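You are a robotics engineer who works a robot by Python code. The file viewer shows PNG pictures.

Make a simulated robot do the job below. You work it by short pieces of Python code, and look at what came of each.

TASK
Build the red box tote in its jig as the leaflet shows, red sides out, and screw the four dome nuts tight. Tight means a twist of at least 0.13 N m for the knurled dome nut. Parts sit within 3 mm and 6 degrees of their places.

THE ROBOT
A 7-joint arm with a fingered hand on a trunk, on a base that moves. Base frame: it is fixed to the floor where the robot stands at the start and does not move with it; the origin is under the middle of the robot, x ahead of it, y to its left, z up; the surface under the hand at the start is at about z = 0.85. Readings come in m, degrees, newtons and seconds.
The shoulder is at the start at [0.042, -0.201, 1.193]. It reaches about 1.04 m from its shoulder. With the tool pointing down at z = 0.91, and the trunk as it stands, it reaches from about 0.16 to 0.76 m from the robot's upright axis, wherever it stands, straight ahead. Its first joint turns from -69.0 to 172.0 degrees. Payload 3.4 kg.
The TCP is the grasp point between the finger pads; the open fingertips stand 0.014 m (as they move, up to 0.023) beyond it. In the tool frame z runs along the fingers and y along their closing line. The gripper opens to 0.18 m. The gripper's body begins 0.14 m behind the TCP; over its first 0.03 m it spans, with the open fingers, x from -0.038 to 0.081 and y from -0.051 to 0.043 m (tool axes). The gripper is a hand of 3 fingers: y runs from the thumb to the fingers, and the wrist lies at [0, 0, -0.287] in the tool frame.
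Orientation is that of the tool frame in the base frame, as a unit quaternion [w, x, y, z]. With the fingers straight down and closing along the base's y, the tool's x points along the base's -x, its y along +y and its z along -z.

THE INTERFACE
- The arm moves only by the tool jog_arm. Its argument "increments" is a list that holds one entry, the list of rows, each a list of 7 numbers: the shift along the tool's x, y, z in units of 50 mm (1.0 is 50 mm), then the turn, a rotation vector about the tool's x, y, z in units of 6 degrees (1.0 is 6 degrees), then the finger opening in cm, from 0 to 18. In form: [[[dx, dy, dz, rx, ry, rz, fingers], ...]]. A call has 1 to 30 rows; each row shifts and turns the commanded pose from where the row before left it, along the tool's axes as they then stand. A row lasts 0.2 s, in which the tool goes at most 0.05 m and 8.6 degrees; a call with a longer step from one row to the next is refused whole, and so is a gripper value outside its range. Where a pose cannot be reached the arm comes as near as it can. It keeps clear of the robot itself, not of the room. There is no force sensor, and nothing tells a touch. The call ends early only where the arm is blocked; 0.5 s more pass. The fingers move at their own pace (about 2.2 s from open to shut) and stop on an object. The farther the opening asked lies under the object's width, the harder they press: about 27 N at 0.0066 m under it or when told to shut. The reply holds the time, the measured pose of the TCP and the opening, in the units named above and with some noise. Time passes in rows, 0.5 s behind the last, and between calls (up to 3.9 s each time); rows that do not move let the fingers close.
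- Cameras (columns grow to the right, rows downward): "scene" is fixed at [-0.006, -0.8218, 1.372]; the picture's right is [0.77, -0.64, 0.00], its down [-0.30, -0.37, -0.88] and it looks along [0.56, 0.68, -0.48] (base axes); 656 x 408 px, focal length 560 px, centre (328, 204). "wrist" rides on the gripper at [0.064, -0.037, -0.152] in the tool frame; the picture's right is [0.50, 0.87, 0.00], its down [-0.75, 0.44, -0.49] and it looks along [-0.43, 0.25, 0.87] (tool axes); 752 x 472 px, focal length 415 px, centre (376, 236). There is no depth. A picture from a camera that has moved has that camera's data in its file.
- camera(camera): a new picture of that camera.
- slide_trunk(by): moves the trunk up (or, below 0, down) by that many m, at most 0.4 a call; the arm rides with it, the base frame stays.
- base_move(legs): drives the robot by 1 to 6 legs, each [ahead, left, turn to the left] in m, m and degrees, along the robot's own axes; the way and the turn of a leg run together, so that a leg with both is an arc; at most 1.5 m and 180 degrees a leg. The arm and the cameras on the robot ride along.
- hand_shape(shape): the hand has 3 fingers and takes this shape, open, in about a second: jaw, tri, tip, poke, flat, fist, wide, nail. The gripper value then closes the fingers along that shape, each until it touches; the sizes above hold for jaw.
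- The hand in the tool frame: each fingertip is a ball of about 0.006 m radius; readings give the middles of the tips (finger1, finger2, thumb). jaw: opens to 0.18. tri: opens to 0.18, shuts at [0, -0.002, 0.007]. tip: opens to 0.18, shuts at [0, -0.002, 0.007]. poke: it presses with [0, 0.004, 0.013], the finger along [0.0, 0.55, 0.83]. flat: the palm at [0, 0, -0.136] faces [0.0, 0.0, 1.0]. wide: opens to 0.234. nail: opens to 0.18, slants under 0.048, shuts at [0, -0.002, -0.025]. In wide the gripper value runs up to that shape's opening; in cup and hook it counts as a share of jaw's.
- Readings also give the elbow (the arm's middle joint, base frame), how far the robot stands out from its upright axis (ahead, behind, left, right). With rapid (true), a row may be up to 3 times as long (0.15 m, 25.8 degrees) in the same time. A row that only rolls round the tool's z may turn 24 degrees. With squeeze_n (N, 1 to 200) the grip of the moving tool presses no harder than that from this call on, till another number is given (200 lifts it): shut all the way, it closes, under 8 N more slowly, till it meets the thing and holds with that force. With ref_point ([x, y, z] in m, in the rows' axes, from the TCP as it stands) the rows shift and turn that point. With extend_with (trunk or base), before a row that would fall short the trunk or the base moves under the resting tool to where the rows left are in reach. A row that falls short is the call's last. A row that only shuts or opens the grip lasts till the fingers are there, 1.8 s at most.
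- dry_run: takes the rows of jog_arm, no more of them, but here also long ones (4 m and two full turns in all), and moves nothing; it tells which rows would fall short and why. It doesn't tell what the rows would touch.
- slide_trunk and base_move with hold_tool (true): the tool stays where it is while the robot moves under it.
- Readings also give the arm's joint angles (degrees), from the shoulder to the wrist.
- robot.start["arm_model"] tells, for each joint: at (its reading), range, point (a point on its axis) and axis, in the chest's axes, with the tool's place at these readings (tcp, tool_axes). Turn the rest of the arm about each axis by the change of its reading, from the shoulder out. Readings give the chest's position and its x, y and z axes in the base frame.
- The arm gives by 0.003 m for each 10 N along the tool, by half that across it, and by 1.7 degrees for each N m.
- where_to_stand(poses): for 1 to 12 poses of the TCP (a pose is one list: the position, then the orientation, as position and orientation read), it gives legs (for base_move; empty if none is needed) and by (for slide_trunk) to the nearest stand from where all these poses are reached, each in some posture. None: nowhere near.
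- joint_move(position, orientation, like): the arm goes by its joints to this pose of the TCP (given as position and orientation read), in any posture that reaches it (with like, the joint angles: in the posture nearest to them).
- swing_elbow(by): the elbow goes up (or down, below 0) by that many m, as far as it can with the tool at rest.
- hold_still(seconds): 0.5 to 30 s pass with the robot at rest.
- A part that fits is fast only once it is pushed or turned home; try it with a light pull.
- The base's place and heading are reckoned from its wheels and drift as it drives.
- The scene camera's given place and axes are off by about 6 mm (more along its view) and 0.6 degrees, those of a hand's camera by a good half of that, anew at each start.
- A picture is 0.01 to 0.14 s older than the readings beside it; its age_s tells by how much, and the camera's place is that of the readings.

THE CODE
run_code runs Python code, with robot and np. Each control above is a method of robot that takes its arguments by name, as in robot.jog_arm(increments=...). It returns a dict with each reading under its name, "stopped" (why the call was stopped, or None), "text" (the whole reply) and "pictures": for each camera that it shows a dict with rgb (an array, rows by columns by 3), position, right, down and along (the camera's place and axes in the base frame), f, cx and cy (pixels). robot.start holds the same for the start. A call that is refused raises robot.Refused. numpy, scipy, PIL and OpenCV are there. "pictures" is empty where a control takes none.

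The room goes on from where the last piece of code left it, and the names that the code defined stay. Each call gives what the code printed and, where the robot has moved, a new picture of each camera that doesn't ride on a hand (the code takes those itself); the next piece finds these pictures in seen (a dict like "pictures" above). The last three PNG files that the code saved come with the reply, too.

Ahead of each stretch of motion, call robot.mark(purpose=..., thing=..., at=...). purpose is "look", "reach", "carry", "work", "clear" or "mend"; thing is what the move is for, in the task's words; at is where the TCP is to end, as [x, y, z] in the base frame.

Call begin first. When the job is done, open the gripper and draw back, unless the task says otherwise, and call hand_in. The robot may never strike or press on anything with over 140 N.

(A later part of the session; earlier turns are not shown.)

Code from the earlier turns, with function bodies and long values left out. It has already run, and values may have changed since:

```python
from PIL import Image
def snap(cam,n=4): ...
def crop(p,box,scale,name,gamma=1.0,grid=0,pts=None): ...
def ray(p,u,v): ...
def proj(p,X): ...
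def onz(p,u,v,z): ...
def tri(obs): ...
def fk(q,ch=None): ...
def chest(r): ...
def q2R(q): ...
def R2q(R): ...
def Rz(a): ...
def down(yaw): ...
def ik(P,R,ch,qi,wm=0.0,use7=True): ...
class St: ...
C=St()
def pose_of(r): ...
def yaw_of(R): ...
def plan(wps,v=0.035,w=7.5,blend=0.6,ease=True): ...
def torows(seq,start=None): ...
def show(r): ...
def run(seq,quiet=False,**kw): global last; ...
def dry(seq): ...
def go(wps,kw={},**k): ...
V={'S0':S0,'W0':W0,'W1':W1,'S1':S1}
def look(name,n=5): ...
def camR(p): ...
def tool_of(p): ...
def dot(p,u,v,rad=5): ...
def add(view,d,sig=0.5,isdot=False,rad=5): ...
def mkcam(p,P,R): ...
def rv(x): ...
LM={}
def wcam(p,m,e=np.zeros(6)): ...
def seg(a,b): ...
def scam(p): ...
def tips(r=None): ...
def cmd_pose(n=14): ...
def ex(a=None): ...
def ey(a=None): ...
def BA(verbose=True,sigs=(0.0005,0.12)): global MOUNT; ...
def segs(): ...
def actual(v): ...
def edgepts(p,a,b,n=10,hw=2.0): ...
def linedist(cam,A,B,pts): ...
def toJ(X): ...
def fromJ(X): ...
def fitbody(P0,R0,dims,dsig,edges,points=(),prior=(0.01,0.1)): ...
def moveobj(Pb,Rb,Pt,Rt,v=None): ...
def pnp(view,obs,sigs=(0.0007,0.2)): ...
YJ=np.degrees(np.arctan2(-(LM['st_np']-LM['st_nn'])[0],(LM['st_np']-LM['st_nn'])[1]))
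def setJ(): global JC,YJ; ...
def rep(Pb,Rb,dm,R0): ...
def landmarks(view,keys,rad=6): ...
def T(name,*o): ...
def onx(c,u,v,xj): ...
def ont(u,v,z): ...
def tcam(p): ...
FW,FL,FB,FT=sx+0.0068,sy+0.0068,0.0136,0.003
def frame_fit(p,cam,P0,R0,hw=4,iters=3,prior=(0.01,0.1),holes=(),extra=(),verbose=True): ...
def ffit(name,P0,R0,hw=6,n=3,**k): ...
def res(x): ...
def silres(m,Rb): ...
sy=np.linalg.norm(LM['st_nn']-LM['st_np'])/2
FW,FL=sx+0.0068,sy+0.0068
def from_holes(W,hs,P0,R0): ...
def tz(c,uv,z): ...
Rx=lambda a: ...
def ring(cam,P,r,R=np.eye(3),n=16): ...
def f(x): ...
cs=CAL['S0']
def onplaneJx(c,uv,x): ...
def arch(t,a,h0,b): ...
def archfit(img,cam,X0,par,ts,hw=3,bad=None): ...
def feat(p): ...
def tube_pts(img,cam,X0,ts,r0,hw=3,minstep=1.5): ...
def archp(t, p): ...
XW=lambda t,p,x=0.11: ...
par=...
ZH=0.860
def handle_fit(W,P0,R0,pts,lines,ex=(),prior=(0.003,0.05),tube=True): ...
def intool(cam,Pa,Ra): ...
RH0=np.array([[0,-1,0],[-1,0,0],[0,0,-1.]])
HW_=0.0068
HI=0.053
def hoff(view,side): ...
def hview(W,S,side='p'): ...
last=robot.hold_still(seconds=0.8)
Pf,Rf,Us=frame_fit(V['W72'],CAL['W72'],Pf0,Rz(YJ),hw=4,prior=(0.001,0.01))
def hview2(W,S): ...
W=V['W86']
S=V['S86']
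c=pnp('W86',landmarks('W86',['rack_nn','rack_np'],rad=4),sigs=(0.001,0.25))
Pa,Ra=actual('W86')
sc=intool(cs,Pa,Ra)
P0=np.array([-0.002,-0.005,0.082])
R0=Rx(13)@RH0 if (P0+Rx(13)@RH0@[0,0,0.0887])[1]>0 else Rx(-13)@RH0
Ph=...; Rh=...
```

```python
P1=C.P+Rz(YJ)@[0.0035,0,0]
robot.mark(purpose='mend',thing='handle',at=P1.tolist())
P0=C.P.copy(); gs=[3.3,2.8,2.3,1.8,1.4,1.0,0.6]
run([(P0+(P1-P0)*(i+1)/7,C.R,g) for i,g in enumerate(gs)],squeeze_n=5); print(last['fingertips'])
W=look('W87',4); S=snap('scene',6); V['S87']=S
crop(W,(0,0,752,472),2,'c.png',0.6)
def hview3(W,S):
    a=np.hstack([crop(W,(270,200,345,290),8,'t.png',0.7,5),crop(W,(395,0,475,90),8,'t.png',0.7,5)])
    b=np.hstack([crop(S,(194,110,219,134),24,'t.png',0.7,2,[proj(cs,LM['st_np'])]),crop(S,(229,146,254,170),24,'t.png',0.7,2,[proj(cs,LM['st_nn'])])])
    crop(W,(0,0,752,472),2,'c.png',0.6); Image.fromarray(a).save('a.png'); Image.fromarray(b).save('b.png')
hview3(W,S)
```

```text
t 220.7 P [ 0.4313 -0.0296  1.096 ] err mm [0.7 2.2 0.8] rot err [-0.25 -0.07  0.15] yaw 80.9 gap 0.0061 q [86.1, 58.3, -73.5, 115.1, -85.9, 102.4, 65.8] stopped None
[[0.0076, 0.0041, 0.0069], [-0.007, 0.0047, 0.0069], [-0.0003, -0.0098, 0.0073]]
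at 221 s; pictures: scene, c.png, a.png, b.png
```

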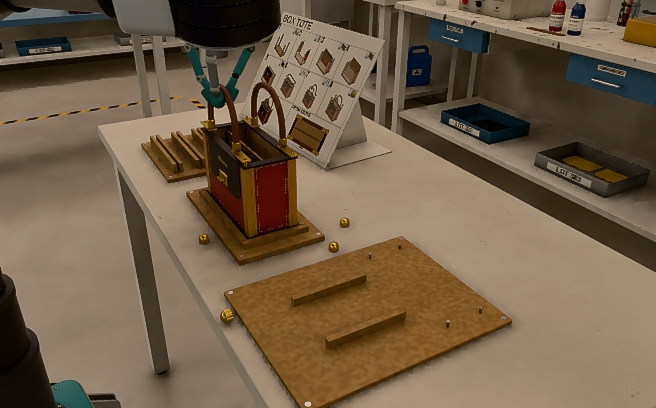

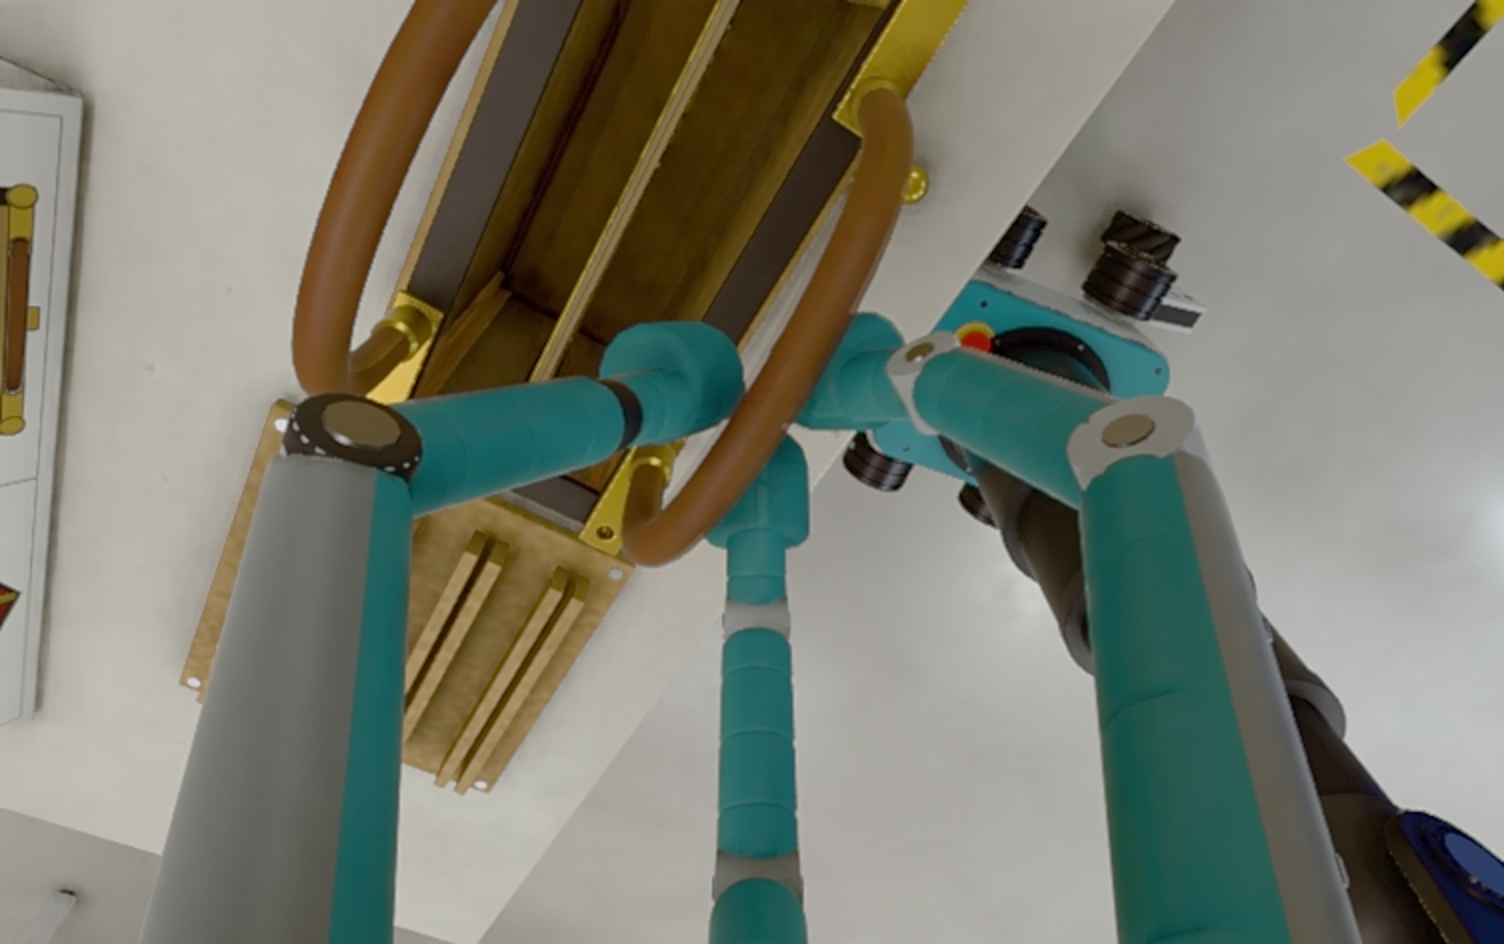

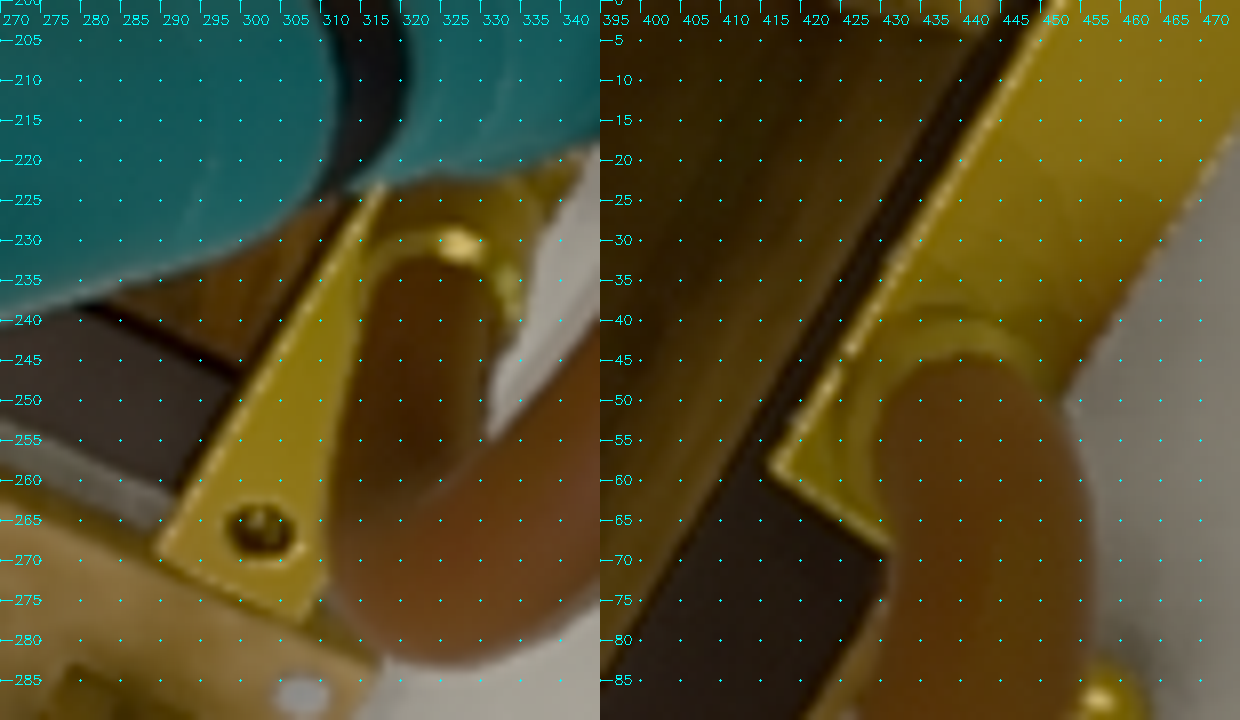

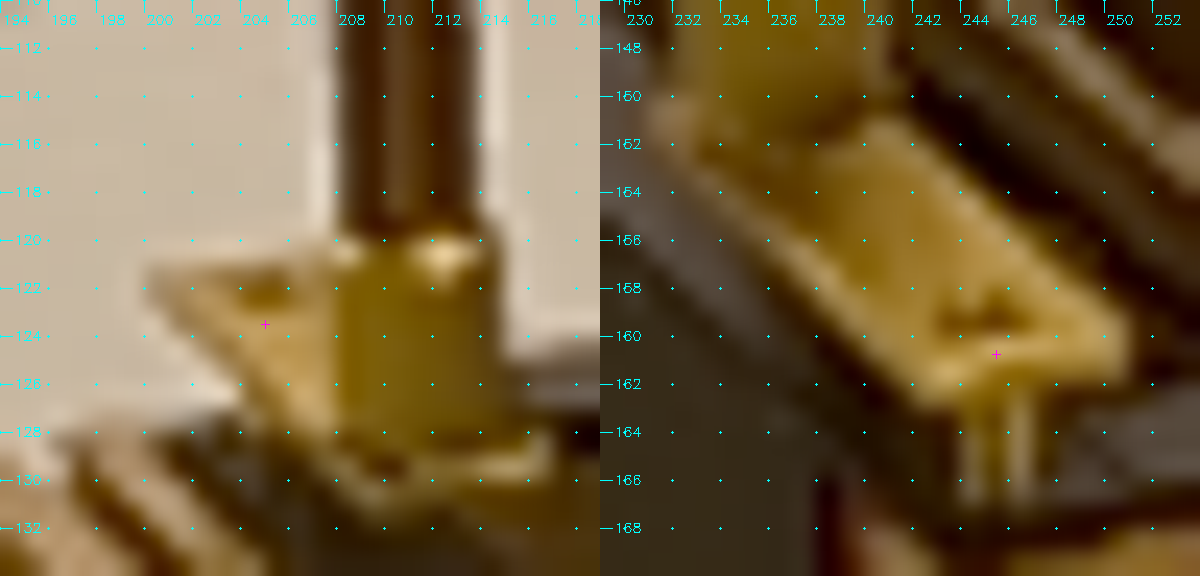

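```python
W=V['W87']
c=pnp('W87',landmarks('W87',['rack_nn','rack_np','rack_pp'],rad=4),sigs=(0.001,0.25)); print(proj(c,LM['st_np']))
Pa,Ra=actual('W87'); sc=intool(cs,Pa,Ra); APZ=-0.007
Ph,Rh=handle_fit(W,np.array([0.0,-0.0015,0.081]),Rx(1)@Rz(1.3)@RH0,[([0,sy,0],(302.5,266.3),0.3),([HW_,-HI,0],(416.8,58.4),0.5),([HW_,0.102,0],(290,269.5),0.6),([-HW_,0.102,0],(307.7,277.3),0.6)],
   [([HW_,-HI,0],[HW_,-0.09,0],[(423.5,48.5),(452.3,0.5)],0.4),([-HW_,-HI,0],[-HW_,-0.09,0],[(468,26),(473.5,17.5)],0.5)],
   [(sc,[0,sy,0],(204.9,122.2),0.4),(sc,[0,-sy,0],(244.9,159.3),0.3)],prior=(0.01,0.2))
Pw,Rw=hoff('W87','n')
pts=[proj(c,Pf+Rf@[x,y,dz]) for dz in(0,-0.0018) for x in(-FW,-FW+FB,FW-FB,FW) for y in np.linspace(-0.06,0.103,18)]+[proj(c,Pf+Rf@[x,y,dz]) for dz in(0,-0.0018) for y in(FL,FL-FB) for x in np.linspace(-0.04,0.04,17)]
crop(W,(170,0,480,300),4.5,'a.png',0.6,0,pts)
crop(W,(288,252,318,282),30,'b.png',0.8,2,ring(c,LM['st_np'],0.0019,n=12))
```

```text
W87 e [0.1322 0.7237 0.3047] [-0.1479 -0.2078  0.0101] res [-0.3  0.9  0.7 -0.9 -0.5  0.1]
[300.3967 265.587 ]
res [ 0.1  1.1  0.2  0.3 -0.1 -2.2  0.2 -1.1  1.1  0.5 -0.3 -0.2 -0.5  0.1 -1.2  0.1  0.7 -0.7 -0.6  0.2  0.2 -0.1 -0.2 -0.3 -0.2 -0.2 -0.5  0.7  0.
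  0.4  0.7 -1.9]
handle in tool [ 0.8785 -1.6982 80.3731] [-0.0097  0.5673  1.4464] apex [ 0.0006 -1.7244 -8.3225]
st_np [-1.0844 -2.2615  3.3073]
st_nn [-2.3385 -2.2568  3.797 ]
rot [-0.1495  0.6848 -0.3738]
at 221 s; pictures: a.png, b.png
```

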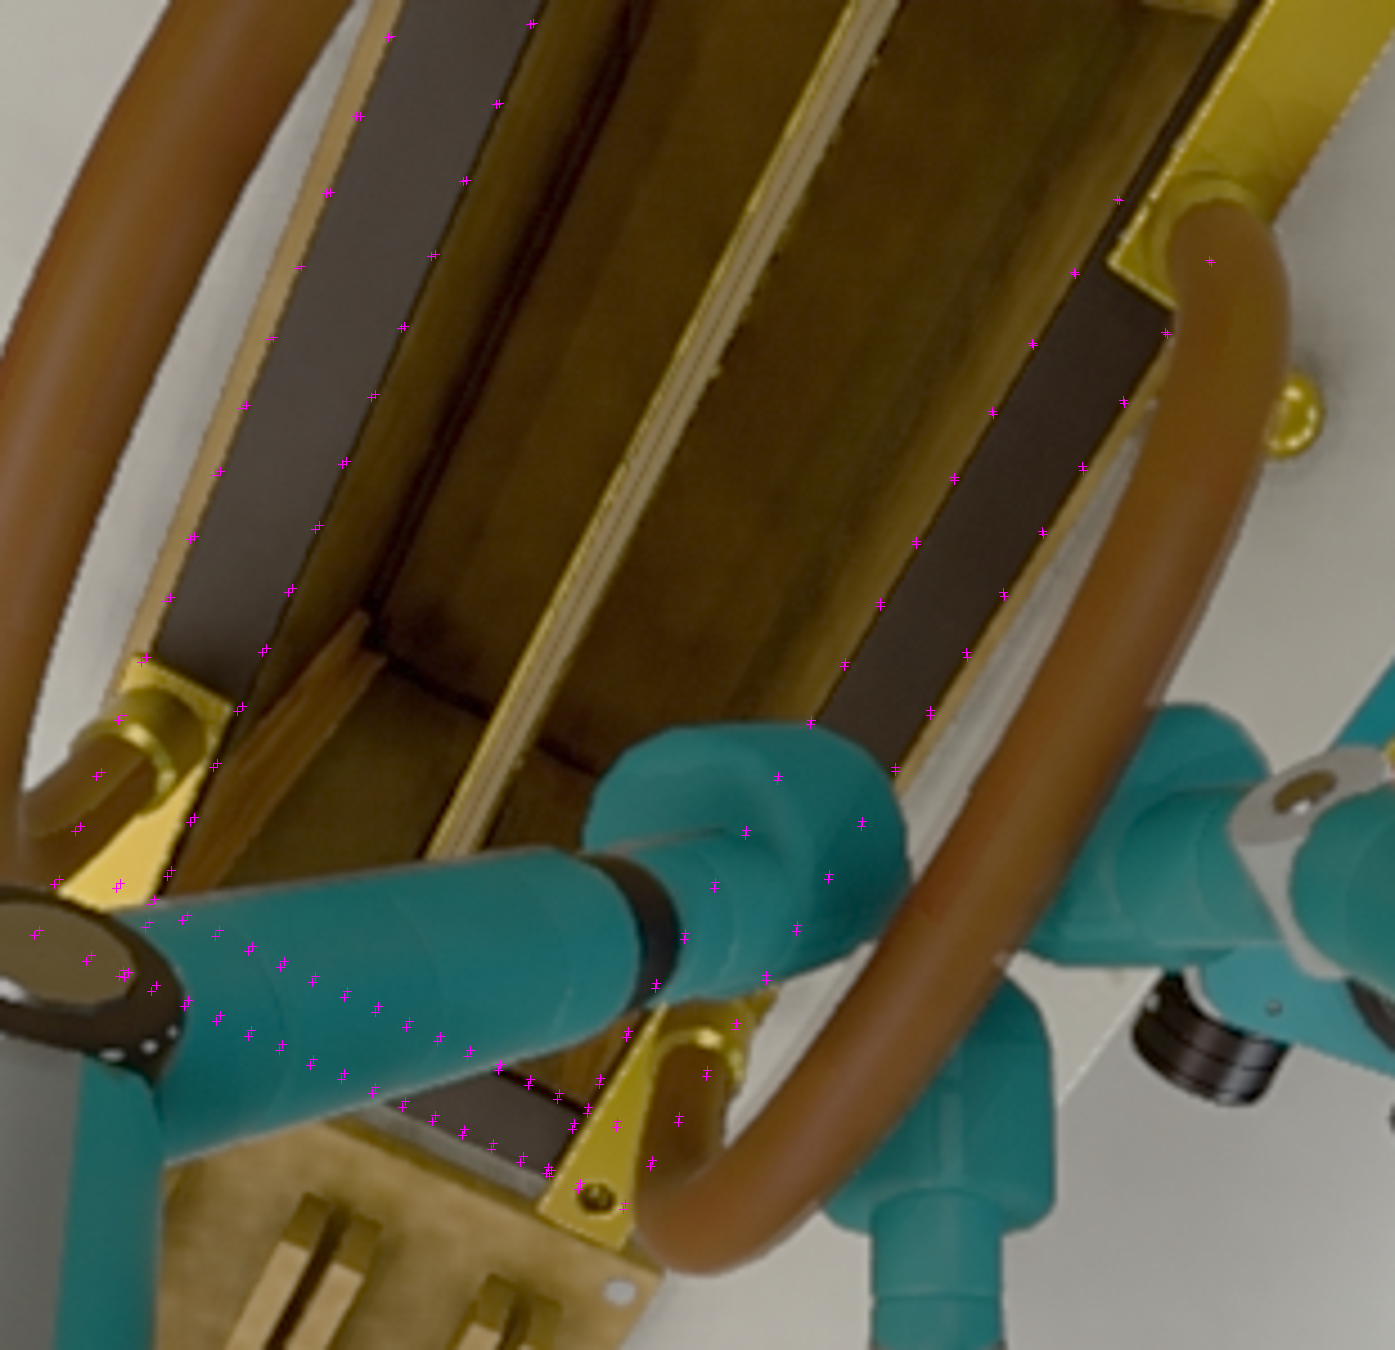

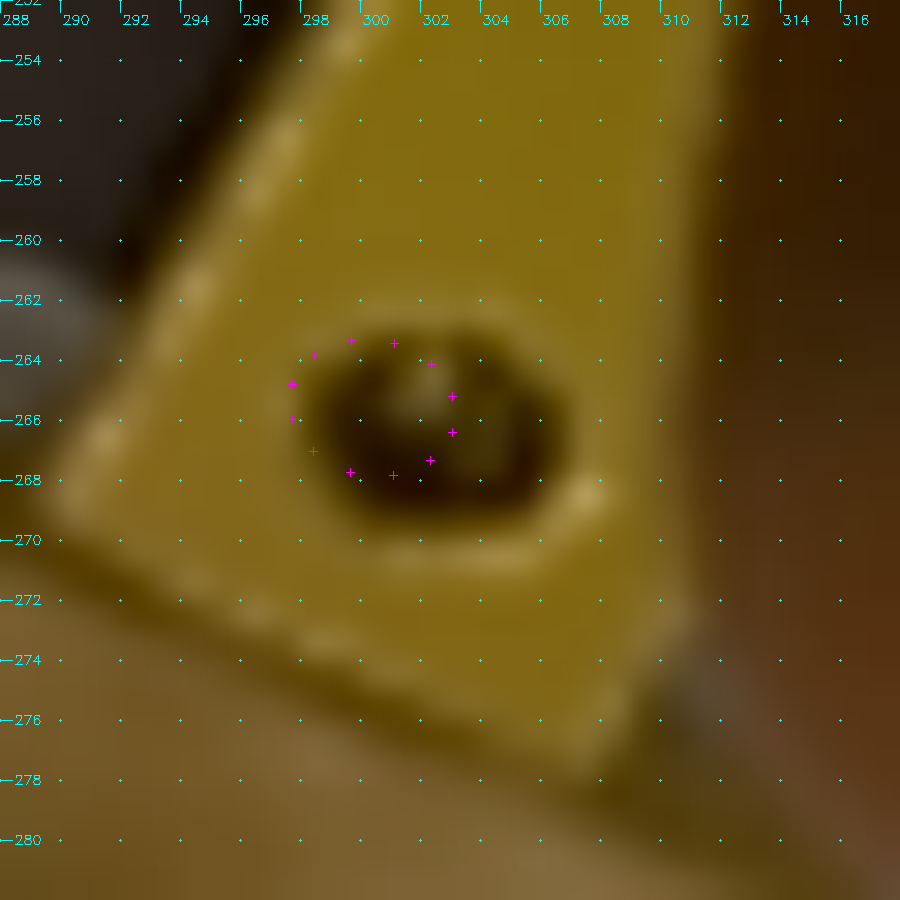

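```python
go([(C.P+[0,0,0.006],None,None,0.003),(C.P+Rz(YJ)@[0.0005,0.0018,0.007],None,None,0.002)],blend=0.35); print(last['fingertips'])
W=look('W88',4); S=snap('scene',6); V['S88']=S; hview3(W,S)
```

```text
t 222.0 P [ 0.4308 -0.0294  1.1015] err mm [-0.6  0.7 -0.7] rot err [-0.25 -0.07  0.15] yaw 80.9 gap 0.0061 q [86.7, 57.9, -73.2, 114.7, -85.4, 103.1, 66.1] stopped None
[[0.0074, 0.0051, 0.0074], [-0.0086, 0.0042, 0.0075], [0.0005, -0.0101, 0.0068]]
at 222 s; pictures: scene, c.png, a.png, b.png
```

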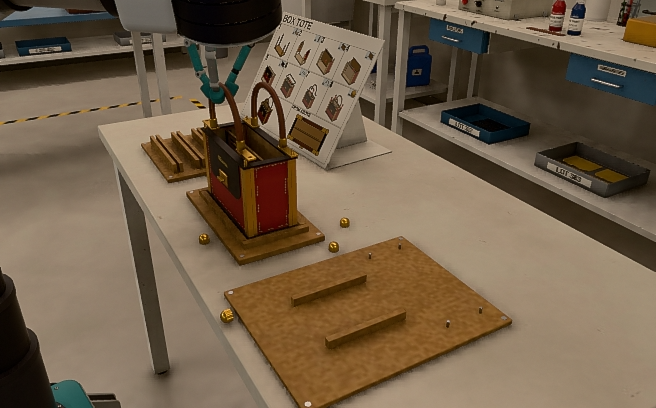

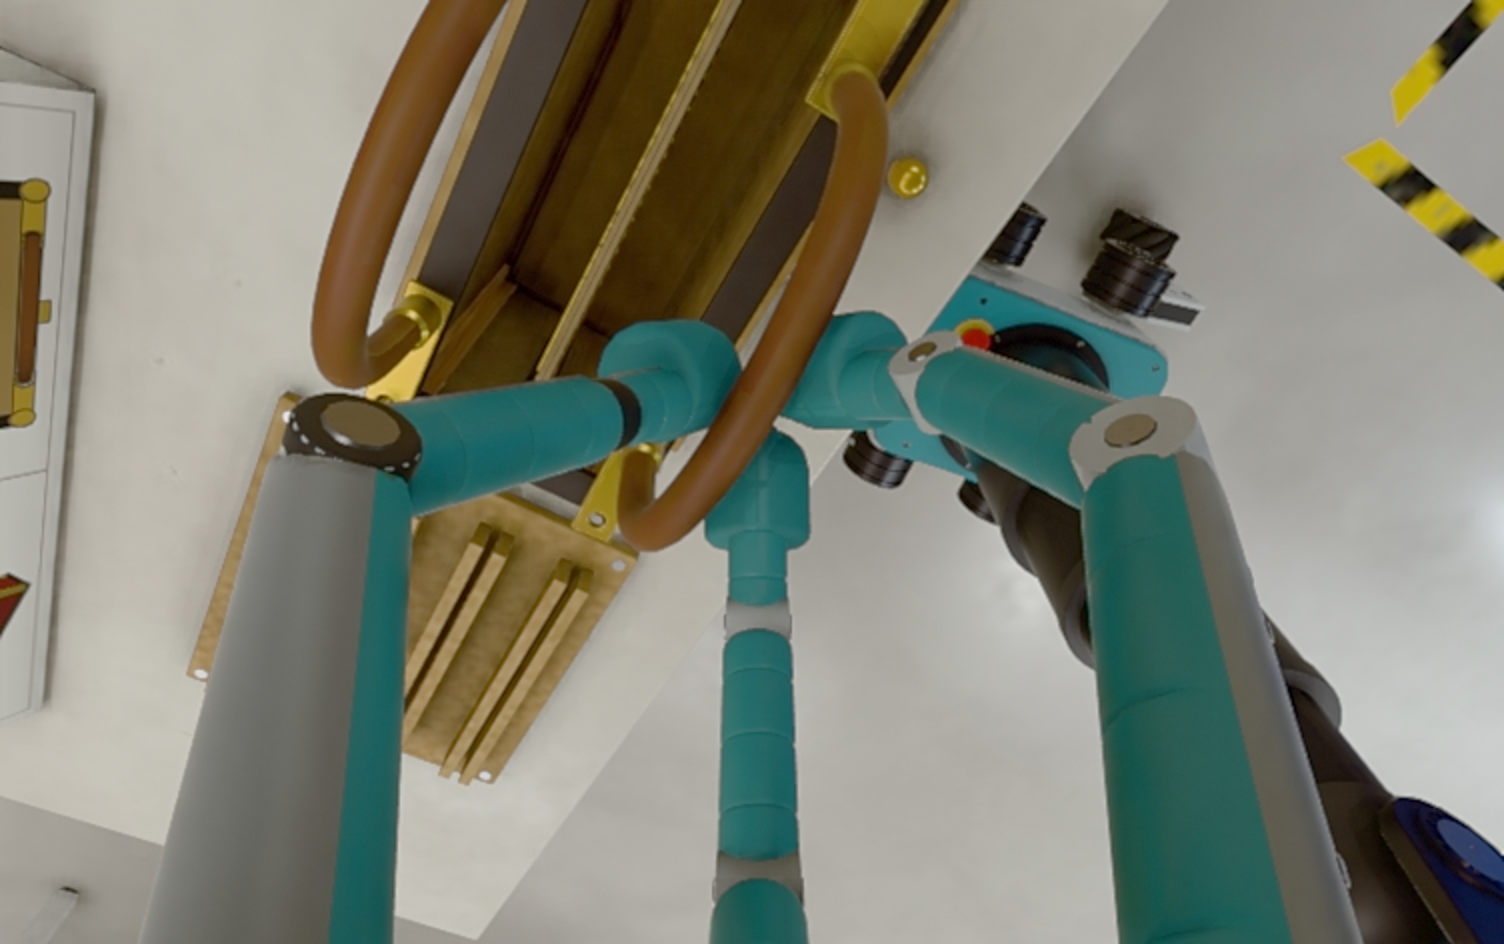

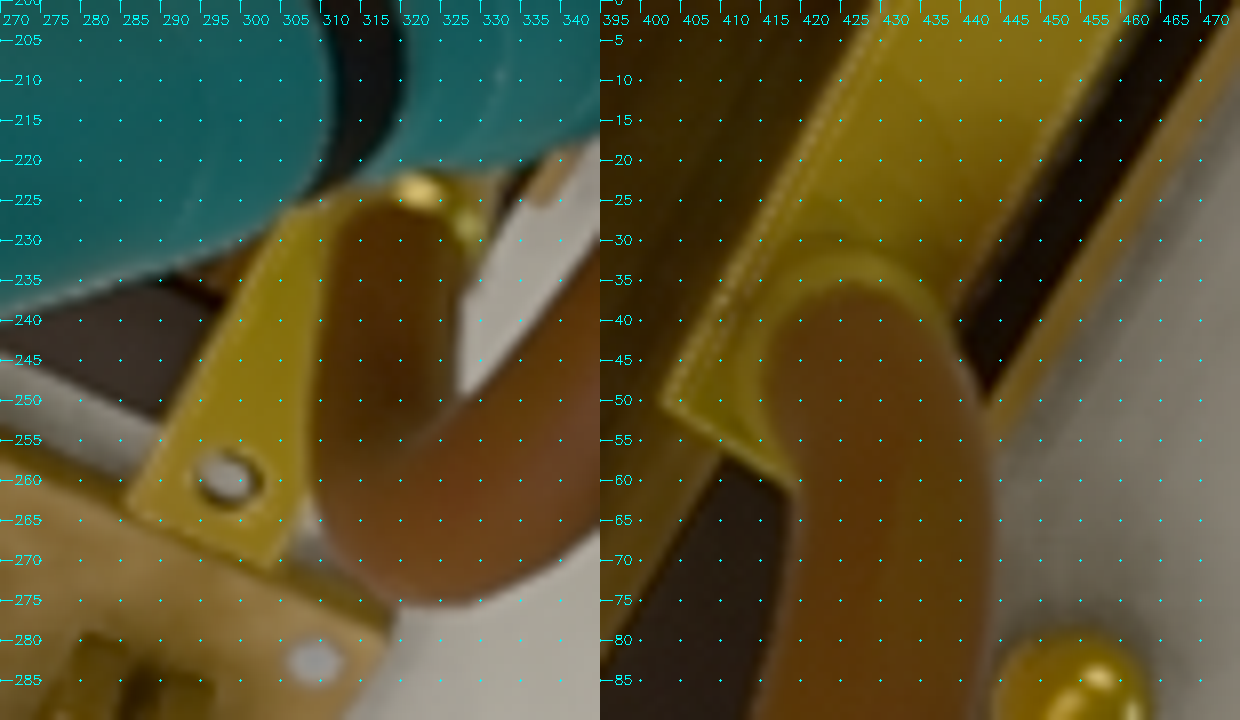

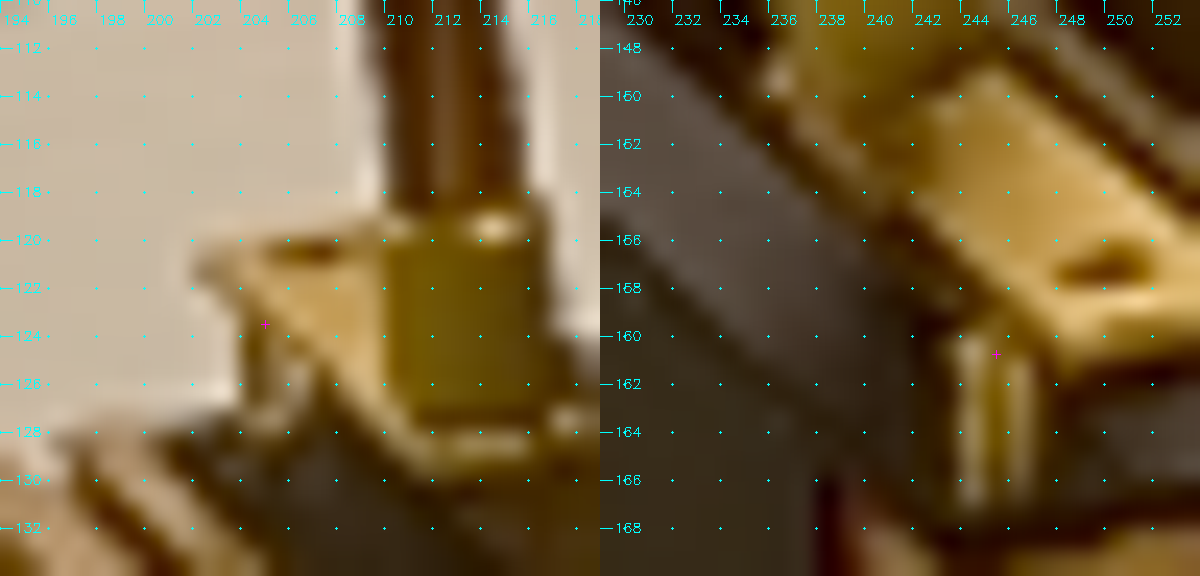

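```python
W=look('W89',4); S=snap('scene',6); V['S89']=S
def hview3(W,S):
    a=np.hstack([crop(W,(270,200,345,290),8,'t.png',0.7,5),crop(W,(395,0,475,90),8,'t.png',0.7,5)])
    b=np.hstack([crop(S,(194,110,219,134),24,'t.png',0.7,2,[proj(cs,LM['st_np'])]),crop(S,(233,146,258,170),24,'t.png',0.7,2,[proj(cs,LM['st_nn'])])])
    crop(W,(0,0,752,472),1,'c.png',0.6); Image.fromarray(a).save('a.png'); Image.fromarray(b).save('b.png')
hview3(W,S)
```

```text
at 222 s; pictures: c.png, a.png, b.png
```

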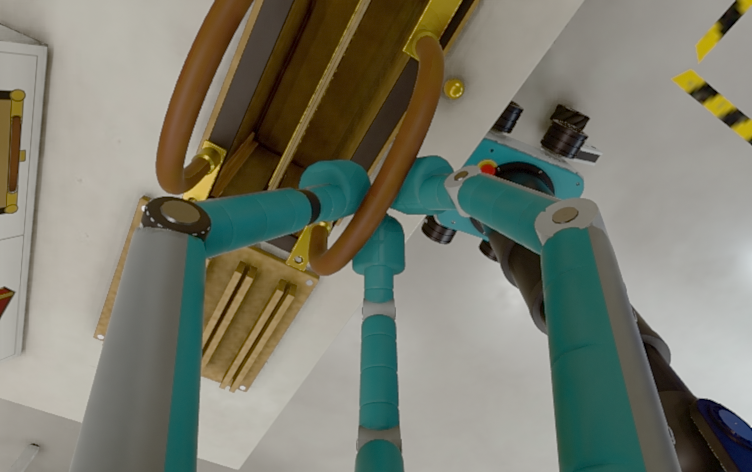

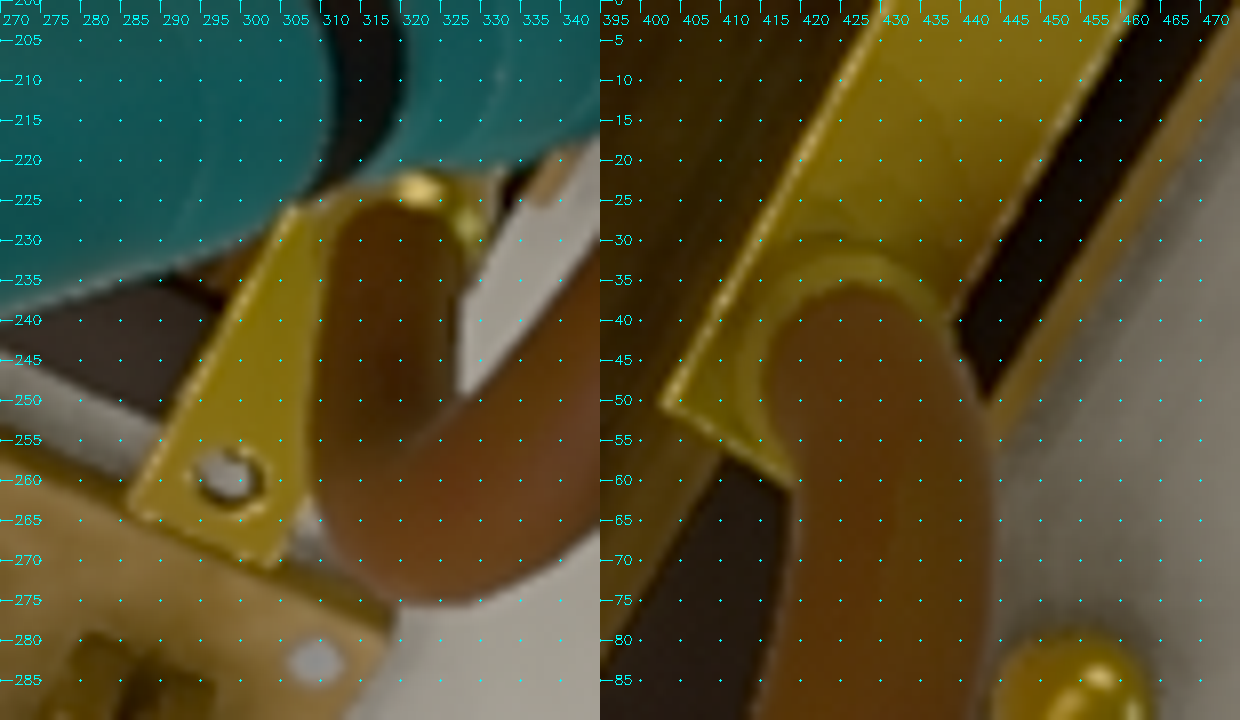

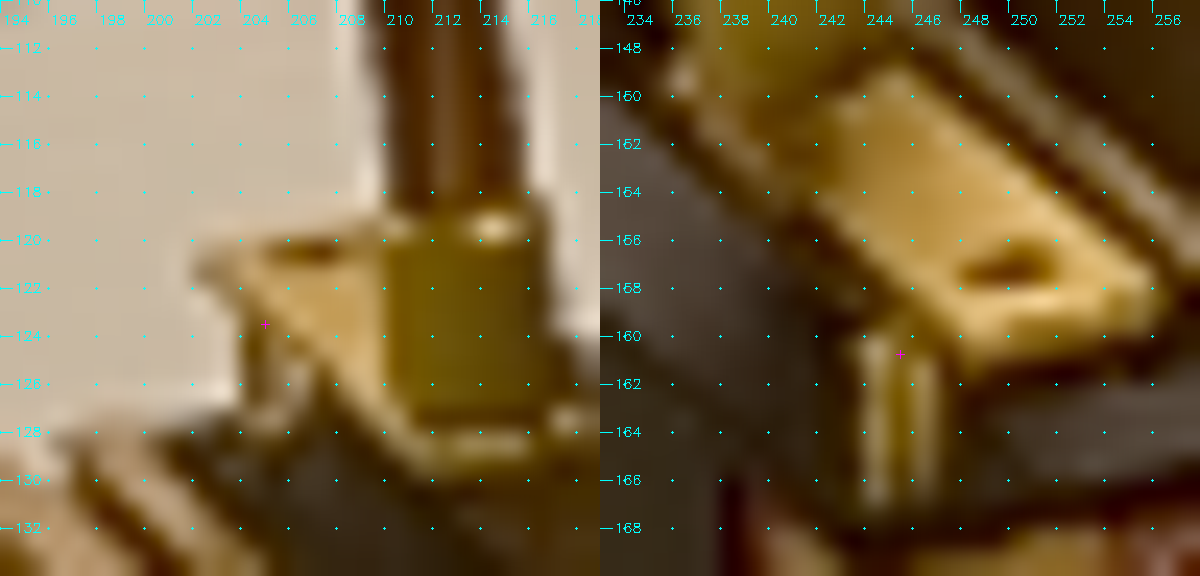

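```python
last=robot.hold_still(seconds=0.5); W2=look('W90',2)
d=np.abs(W2['rgb'][:,:,1]-V['W89']['rgb'][:,:,1]); print('diff',d[0:60,400:470].mean(),d[230:275,285:310].mean(),d[300:400,500:530].mean())
c=pnp('W89',landmarks('W89',['rack_nn','rack_np','rack_pp'],rad=4),sigs=(0.001,0.25)); print(proj(c,LM['st_np']))
Pa,Ra=actual('W89'); sc=intool(cs,Pa,Ra); APZ=-0.004
Ph,Rh=handle_fit(W,np.array([0.001,-0.008,0.084]),Rx(2.5)@Rz(-0.3)@RH0,[([0,sy,0],(298.7,259.7),0.3),([HW_,-HI,0],(403.2,50.3),0.5),([HW_,0.102,0],(286.2,263.3),0.8),([-HW_,0.102,0],(303.8,270.6),0.6)],
   [([HW_,-HI,0],[HW_,-0.09,0],[(410,38.5),(430.3,0.5)],0.4),([-HW_,-HI,0],[-HW_,-0.09,0],[(441.5,34.5),(460.5,2)],0.5)],
   [(sc,[0,sy,0],(206.7,120.5),0.4),(sc,[0,-sy,0],(250.2,157.2),0.3)],prior=(0.01,0.2))
Pw,Rw=hoff('W89','n')
crop(W,(250,0,480,300),4,'a.png',0.6,0,[proj(tcam(W),Ph+Rh@(archp(t,par)-[0,0,ZH])) for t in np.linspace(-1.5,1.5,31)]);
```

```text
diff 3.357738095238095 4.799111111111111 3.7185
W89 e [-0.2966  0.7857  0.6126] [-0.105  -0.0993 -0.0369] res [-0.1  1.2  0.9 -1.  -0.7 -0. ]
[303.3142 259.0677]
res [-0.4  2.8  0.4 -1.4 -0.1 -0.8  0.7 -0.7  1.  -0.3 -0.2 -0.1 -0.4  0.3 -2.2 -0.2  0.6  0.7  0.4  0.4 -0.2 -0.2 -0.2 -0.3 -0.4 -0.  -0.2 -0.   0.5
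  0.9]
handle in tool [ 0.9915 -8.1581 85.2234] [ 3.0833  0.4138 -0.1337] apex [ 0.3567 -3.3863 -3.3458]
st_np [ 3.1408 -0.7686  5.2379]
st_nn [ 6.872  -0.7324  5.0298]
rot [ 0.0781 -2.2995  1.1082]
at 223 s; pictures: scene, a.png
```

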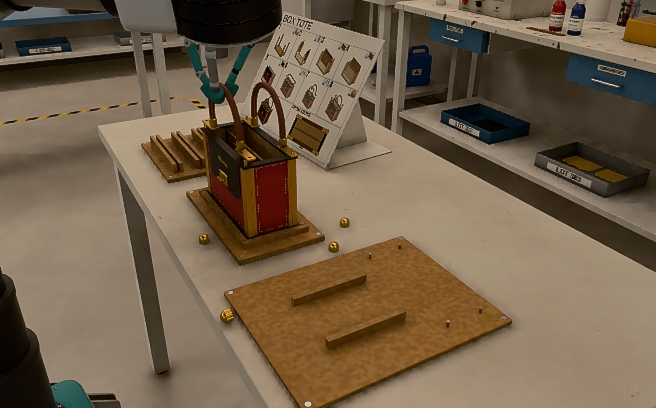

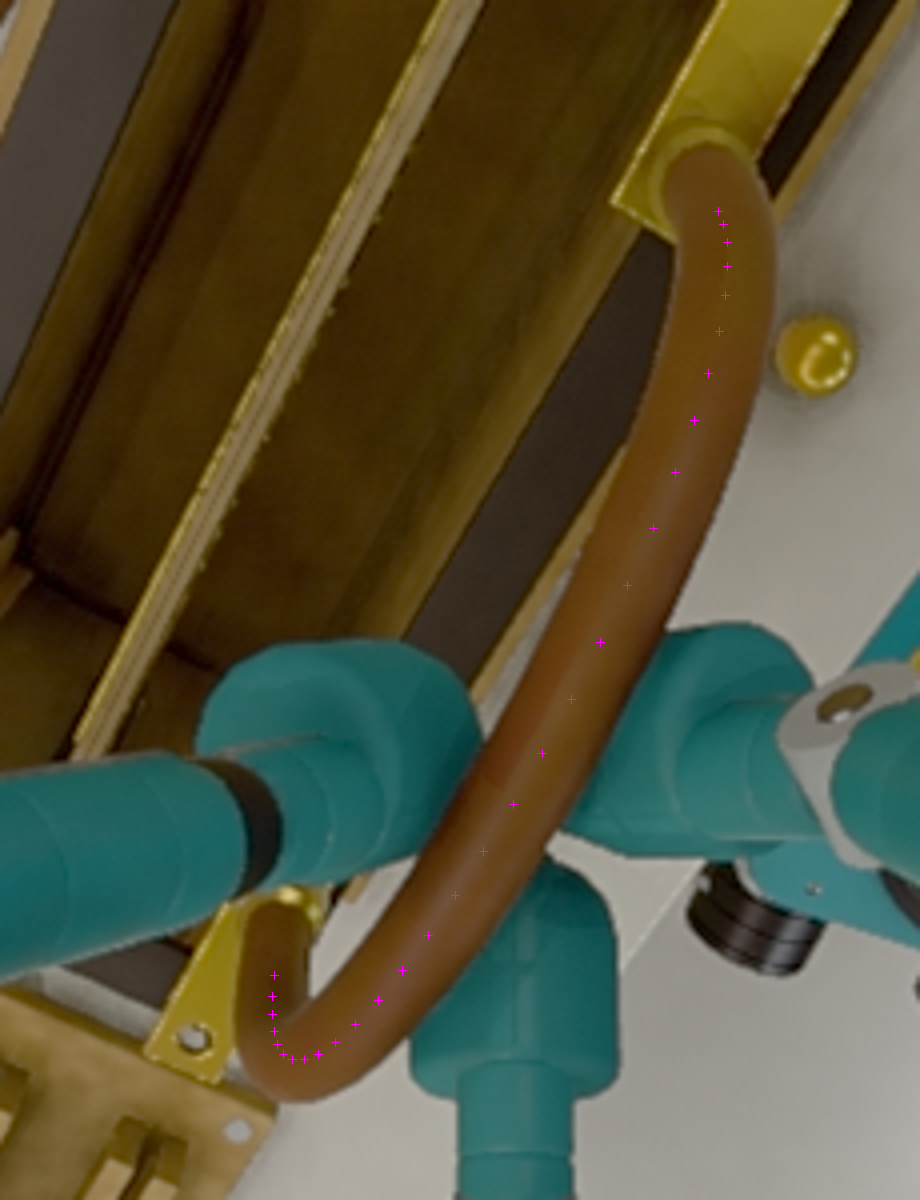

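```python
mid=(LM['st_np']+LM['st_nn'])/2
Rt=Rz(YJ)@rv(np.radians([0,-0.8,0]))
Pn,Rn=moveobj(Pw,Rw,mid+[0,0,0.0048],Rt,'W89'); print((Pn-C.P)*1000)
go([(Pn,Rn,None,0.0012)],w=0.6,blend=0.5)
W=look('W91',4); S=snap('scene',6); V['S91']=S; hview3(W,S)
```

```text
[-2.5532  1.4383 -0.1804]
t 224.2 P [ 0.4283 -0.0291  1.1018] err mm [-0.5 -0.4 -0.3] rot err [ 0.3  -0.32  0.36] yaw 80.0 gap 0.0068 q [86.5, 57.7, -73.1, 114.0, -84.2, 103.4, 66.7] stopped None
at 224 s; pictures: scene, c.png, a.png, b.png
```

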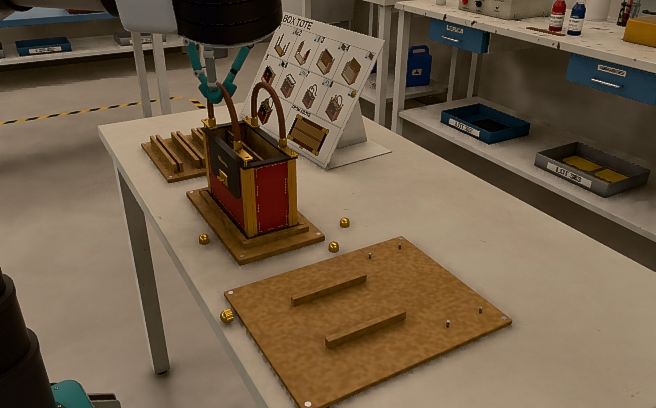

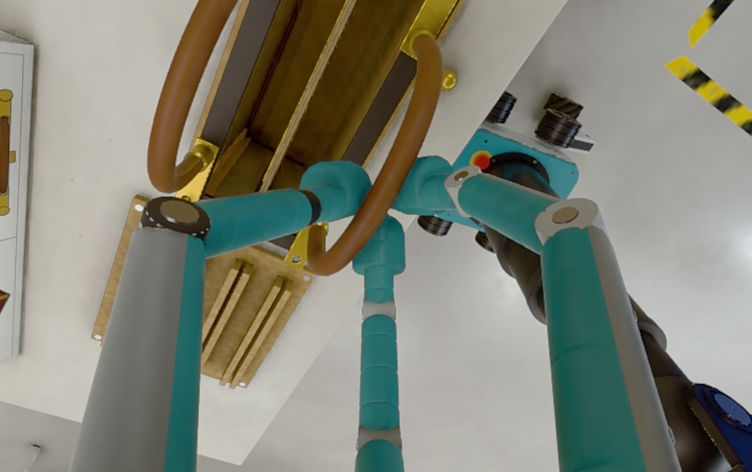

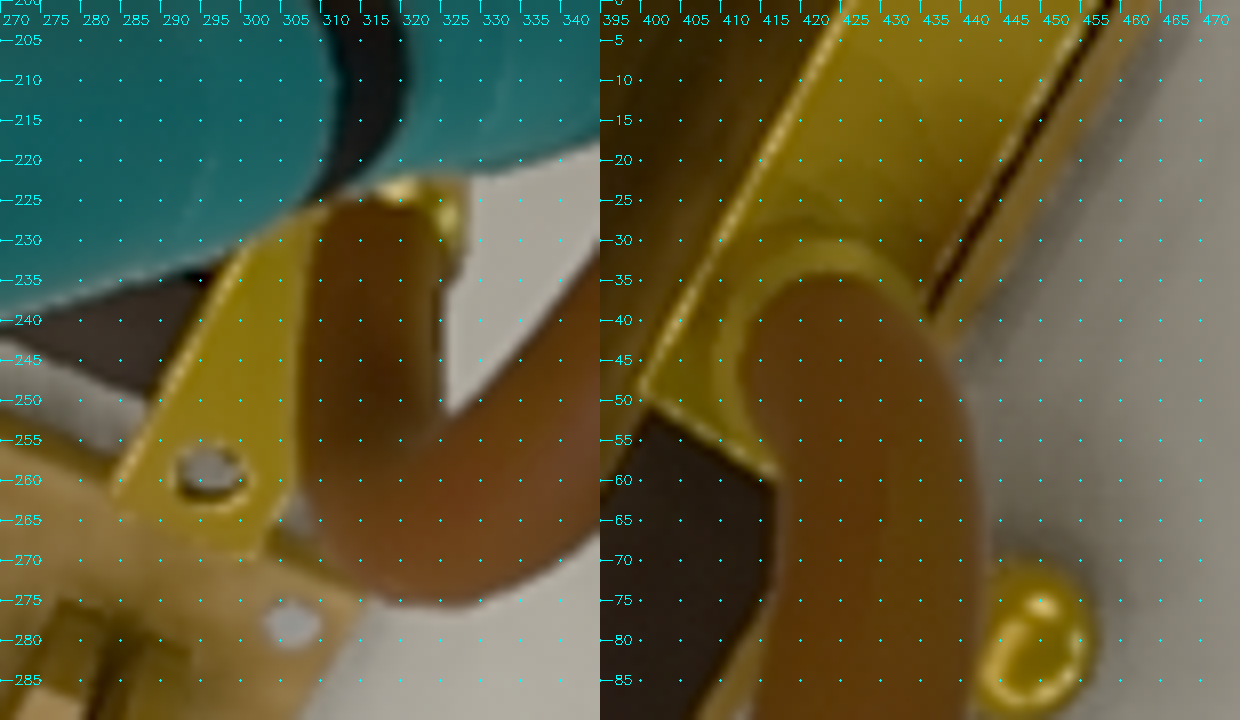

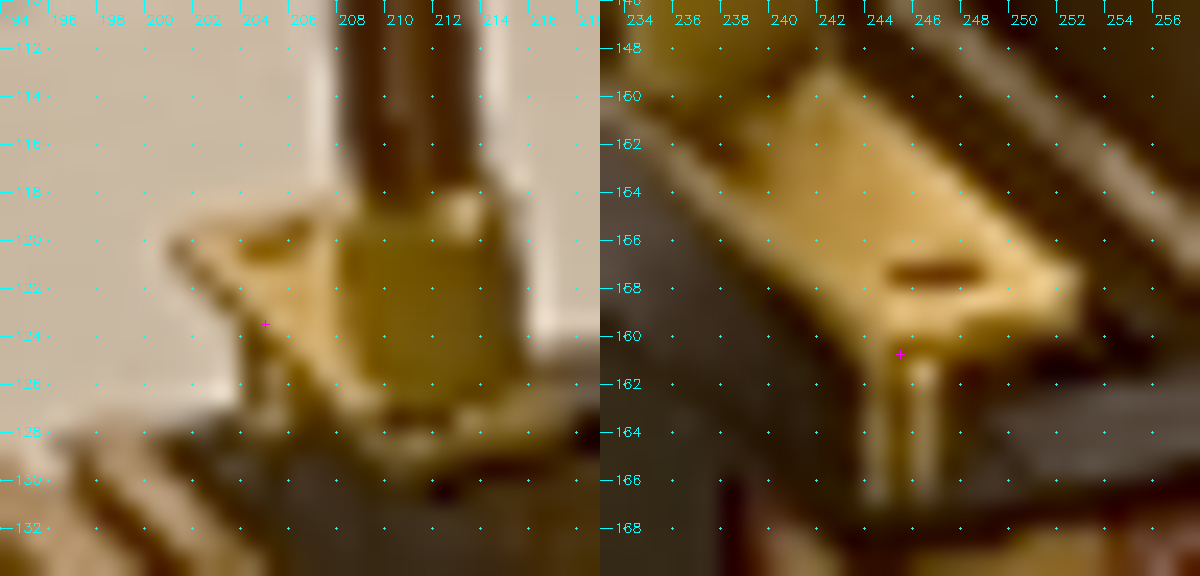

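```python
c=pnp('W91',landmarks('W91',['rack_nn','rack_np','rack_pp'],rad=4),sigs=(0.001,0.25)); print(proj(c,LM['st_np']))
Pa,Ra=actual('W91'); sc=intool(cs,Pa,Ra); APZ=-0.0035
Ph,Rh=handle_fit(W,Ph,Rh,[([0,sy,0],(296.2,259.1),0.3),([HW_,-HI,0],(400.0,49.0),0.5),([HW_,0.102,0],(283.8,262.6),0.8)],
   [([HW_,-HI,0],[HW_,-0.09,0],[(406,38.5),(425.8,0.5)],0.4),([-HW_,-HI,0],[-HW_,-0.09,0],[(437.5,33.5),(456,2)],0.5)],
   [(sc,[0,sy,0],(205.5,120.1),0.4),(sc,[0,-sy,0],(246.9,157.4),0.3)],prior=(0.01,0.2))
Pw,Rw=hoff('W91','n')
for j,k in((1,'st_np'),(-1,'st_nn')): print(proj(cs,np.r_[LM[k][:2],Pw[2]]),proj(c,np.r_[LM[k][:2],Pw[2]]))
```

```text
W91 e [-0.722   0.15    0.3204] [-0.2754 -0.1608  0.0424] res [ 0.4  0.9  0.6 -1.3 -0.7  0.3]
[299.9078 254.6839]
res [-0.1  1.   0.2 -1.8 -0.2 -1.1  1.4 -0.6 -0.5  0.  -0.4  0.5 -0.7 -0.2  0.6  0.7  0.3  0.1  0.1 -0.  -0.2 -0.3 -0.2 -0.1 -0.4 -0.  -0.1 -0.   0.2
  0.8]
handle in tool [  0.7479 -10.0112  85.5078] [ 4.5668  0.4709 -0.1906] apex [ 0.0313 -2.9477 -2.9076]
st_np [1.5268 1.0587 5.5833]
st_nn [2.7519 1.0639 4.8464]
rot [ 0.2207 -2.4298  0.3597]
[204.7406 120.7907] [298.9077 258.8947]
[245.3004 157.7168] [464.229  -28.2071]
at 224 s; pictures: none, as the robot has not moved
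```

```python
Pn,Rn=moveobj(Pw,Rw,np.r_[mid[:2],Pw[2]-0.001]+Rz(YJ)@[-0.0002,0.0002,0],Rz(-0.36)@Rw,'W91'); print((Pn-C.P)*1000)
go([(Pn,Rn,None,0.001)],w=0.6,blend=0.4)
W=look('W92',4); S=snap('scene',6); V['S92']=S; hview3(W,S)
```

```text
[-2.4483 -0.3959 -1.    ]
t 225.6 P [ 0.4252 -0.029   1.1015] err mm [-1.2  0.1  0.4] rot err [ 0.04 -0.37  0.15] yaw 79.5 gap 0.0043 q [86.3, 58.0, -73.1, 114.7, -84.5, 103.2, 67.5] stopped None
at 226 s; pictures: scene, c.png, a.png, b.png
```

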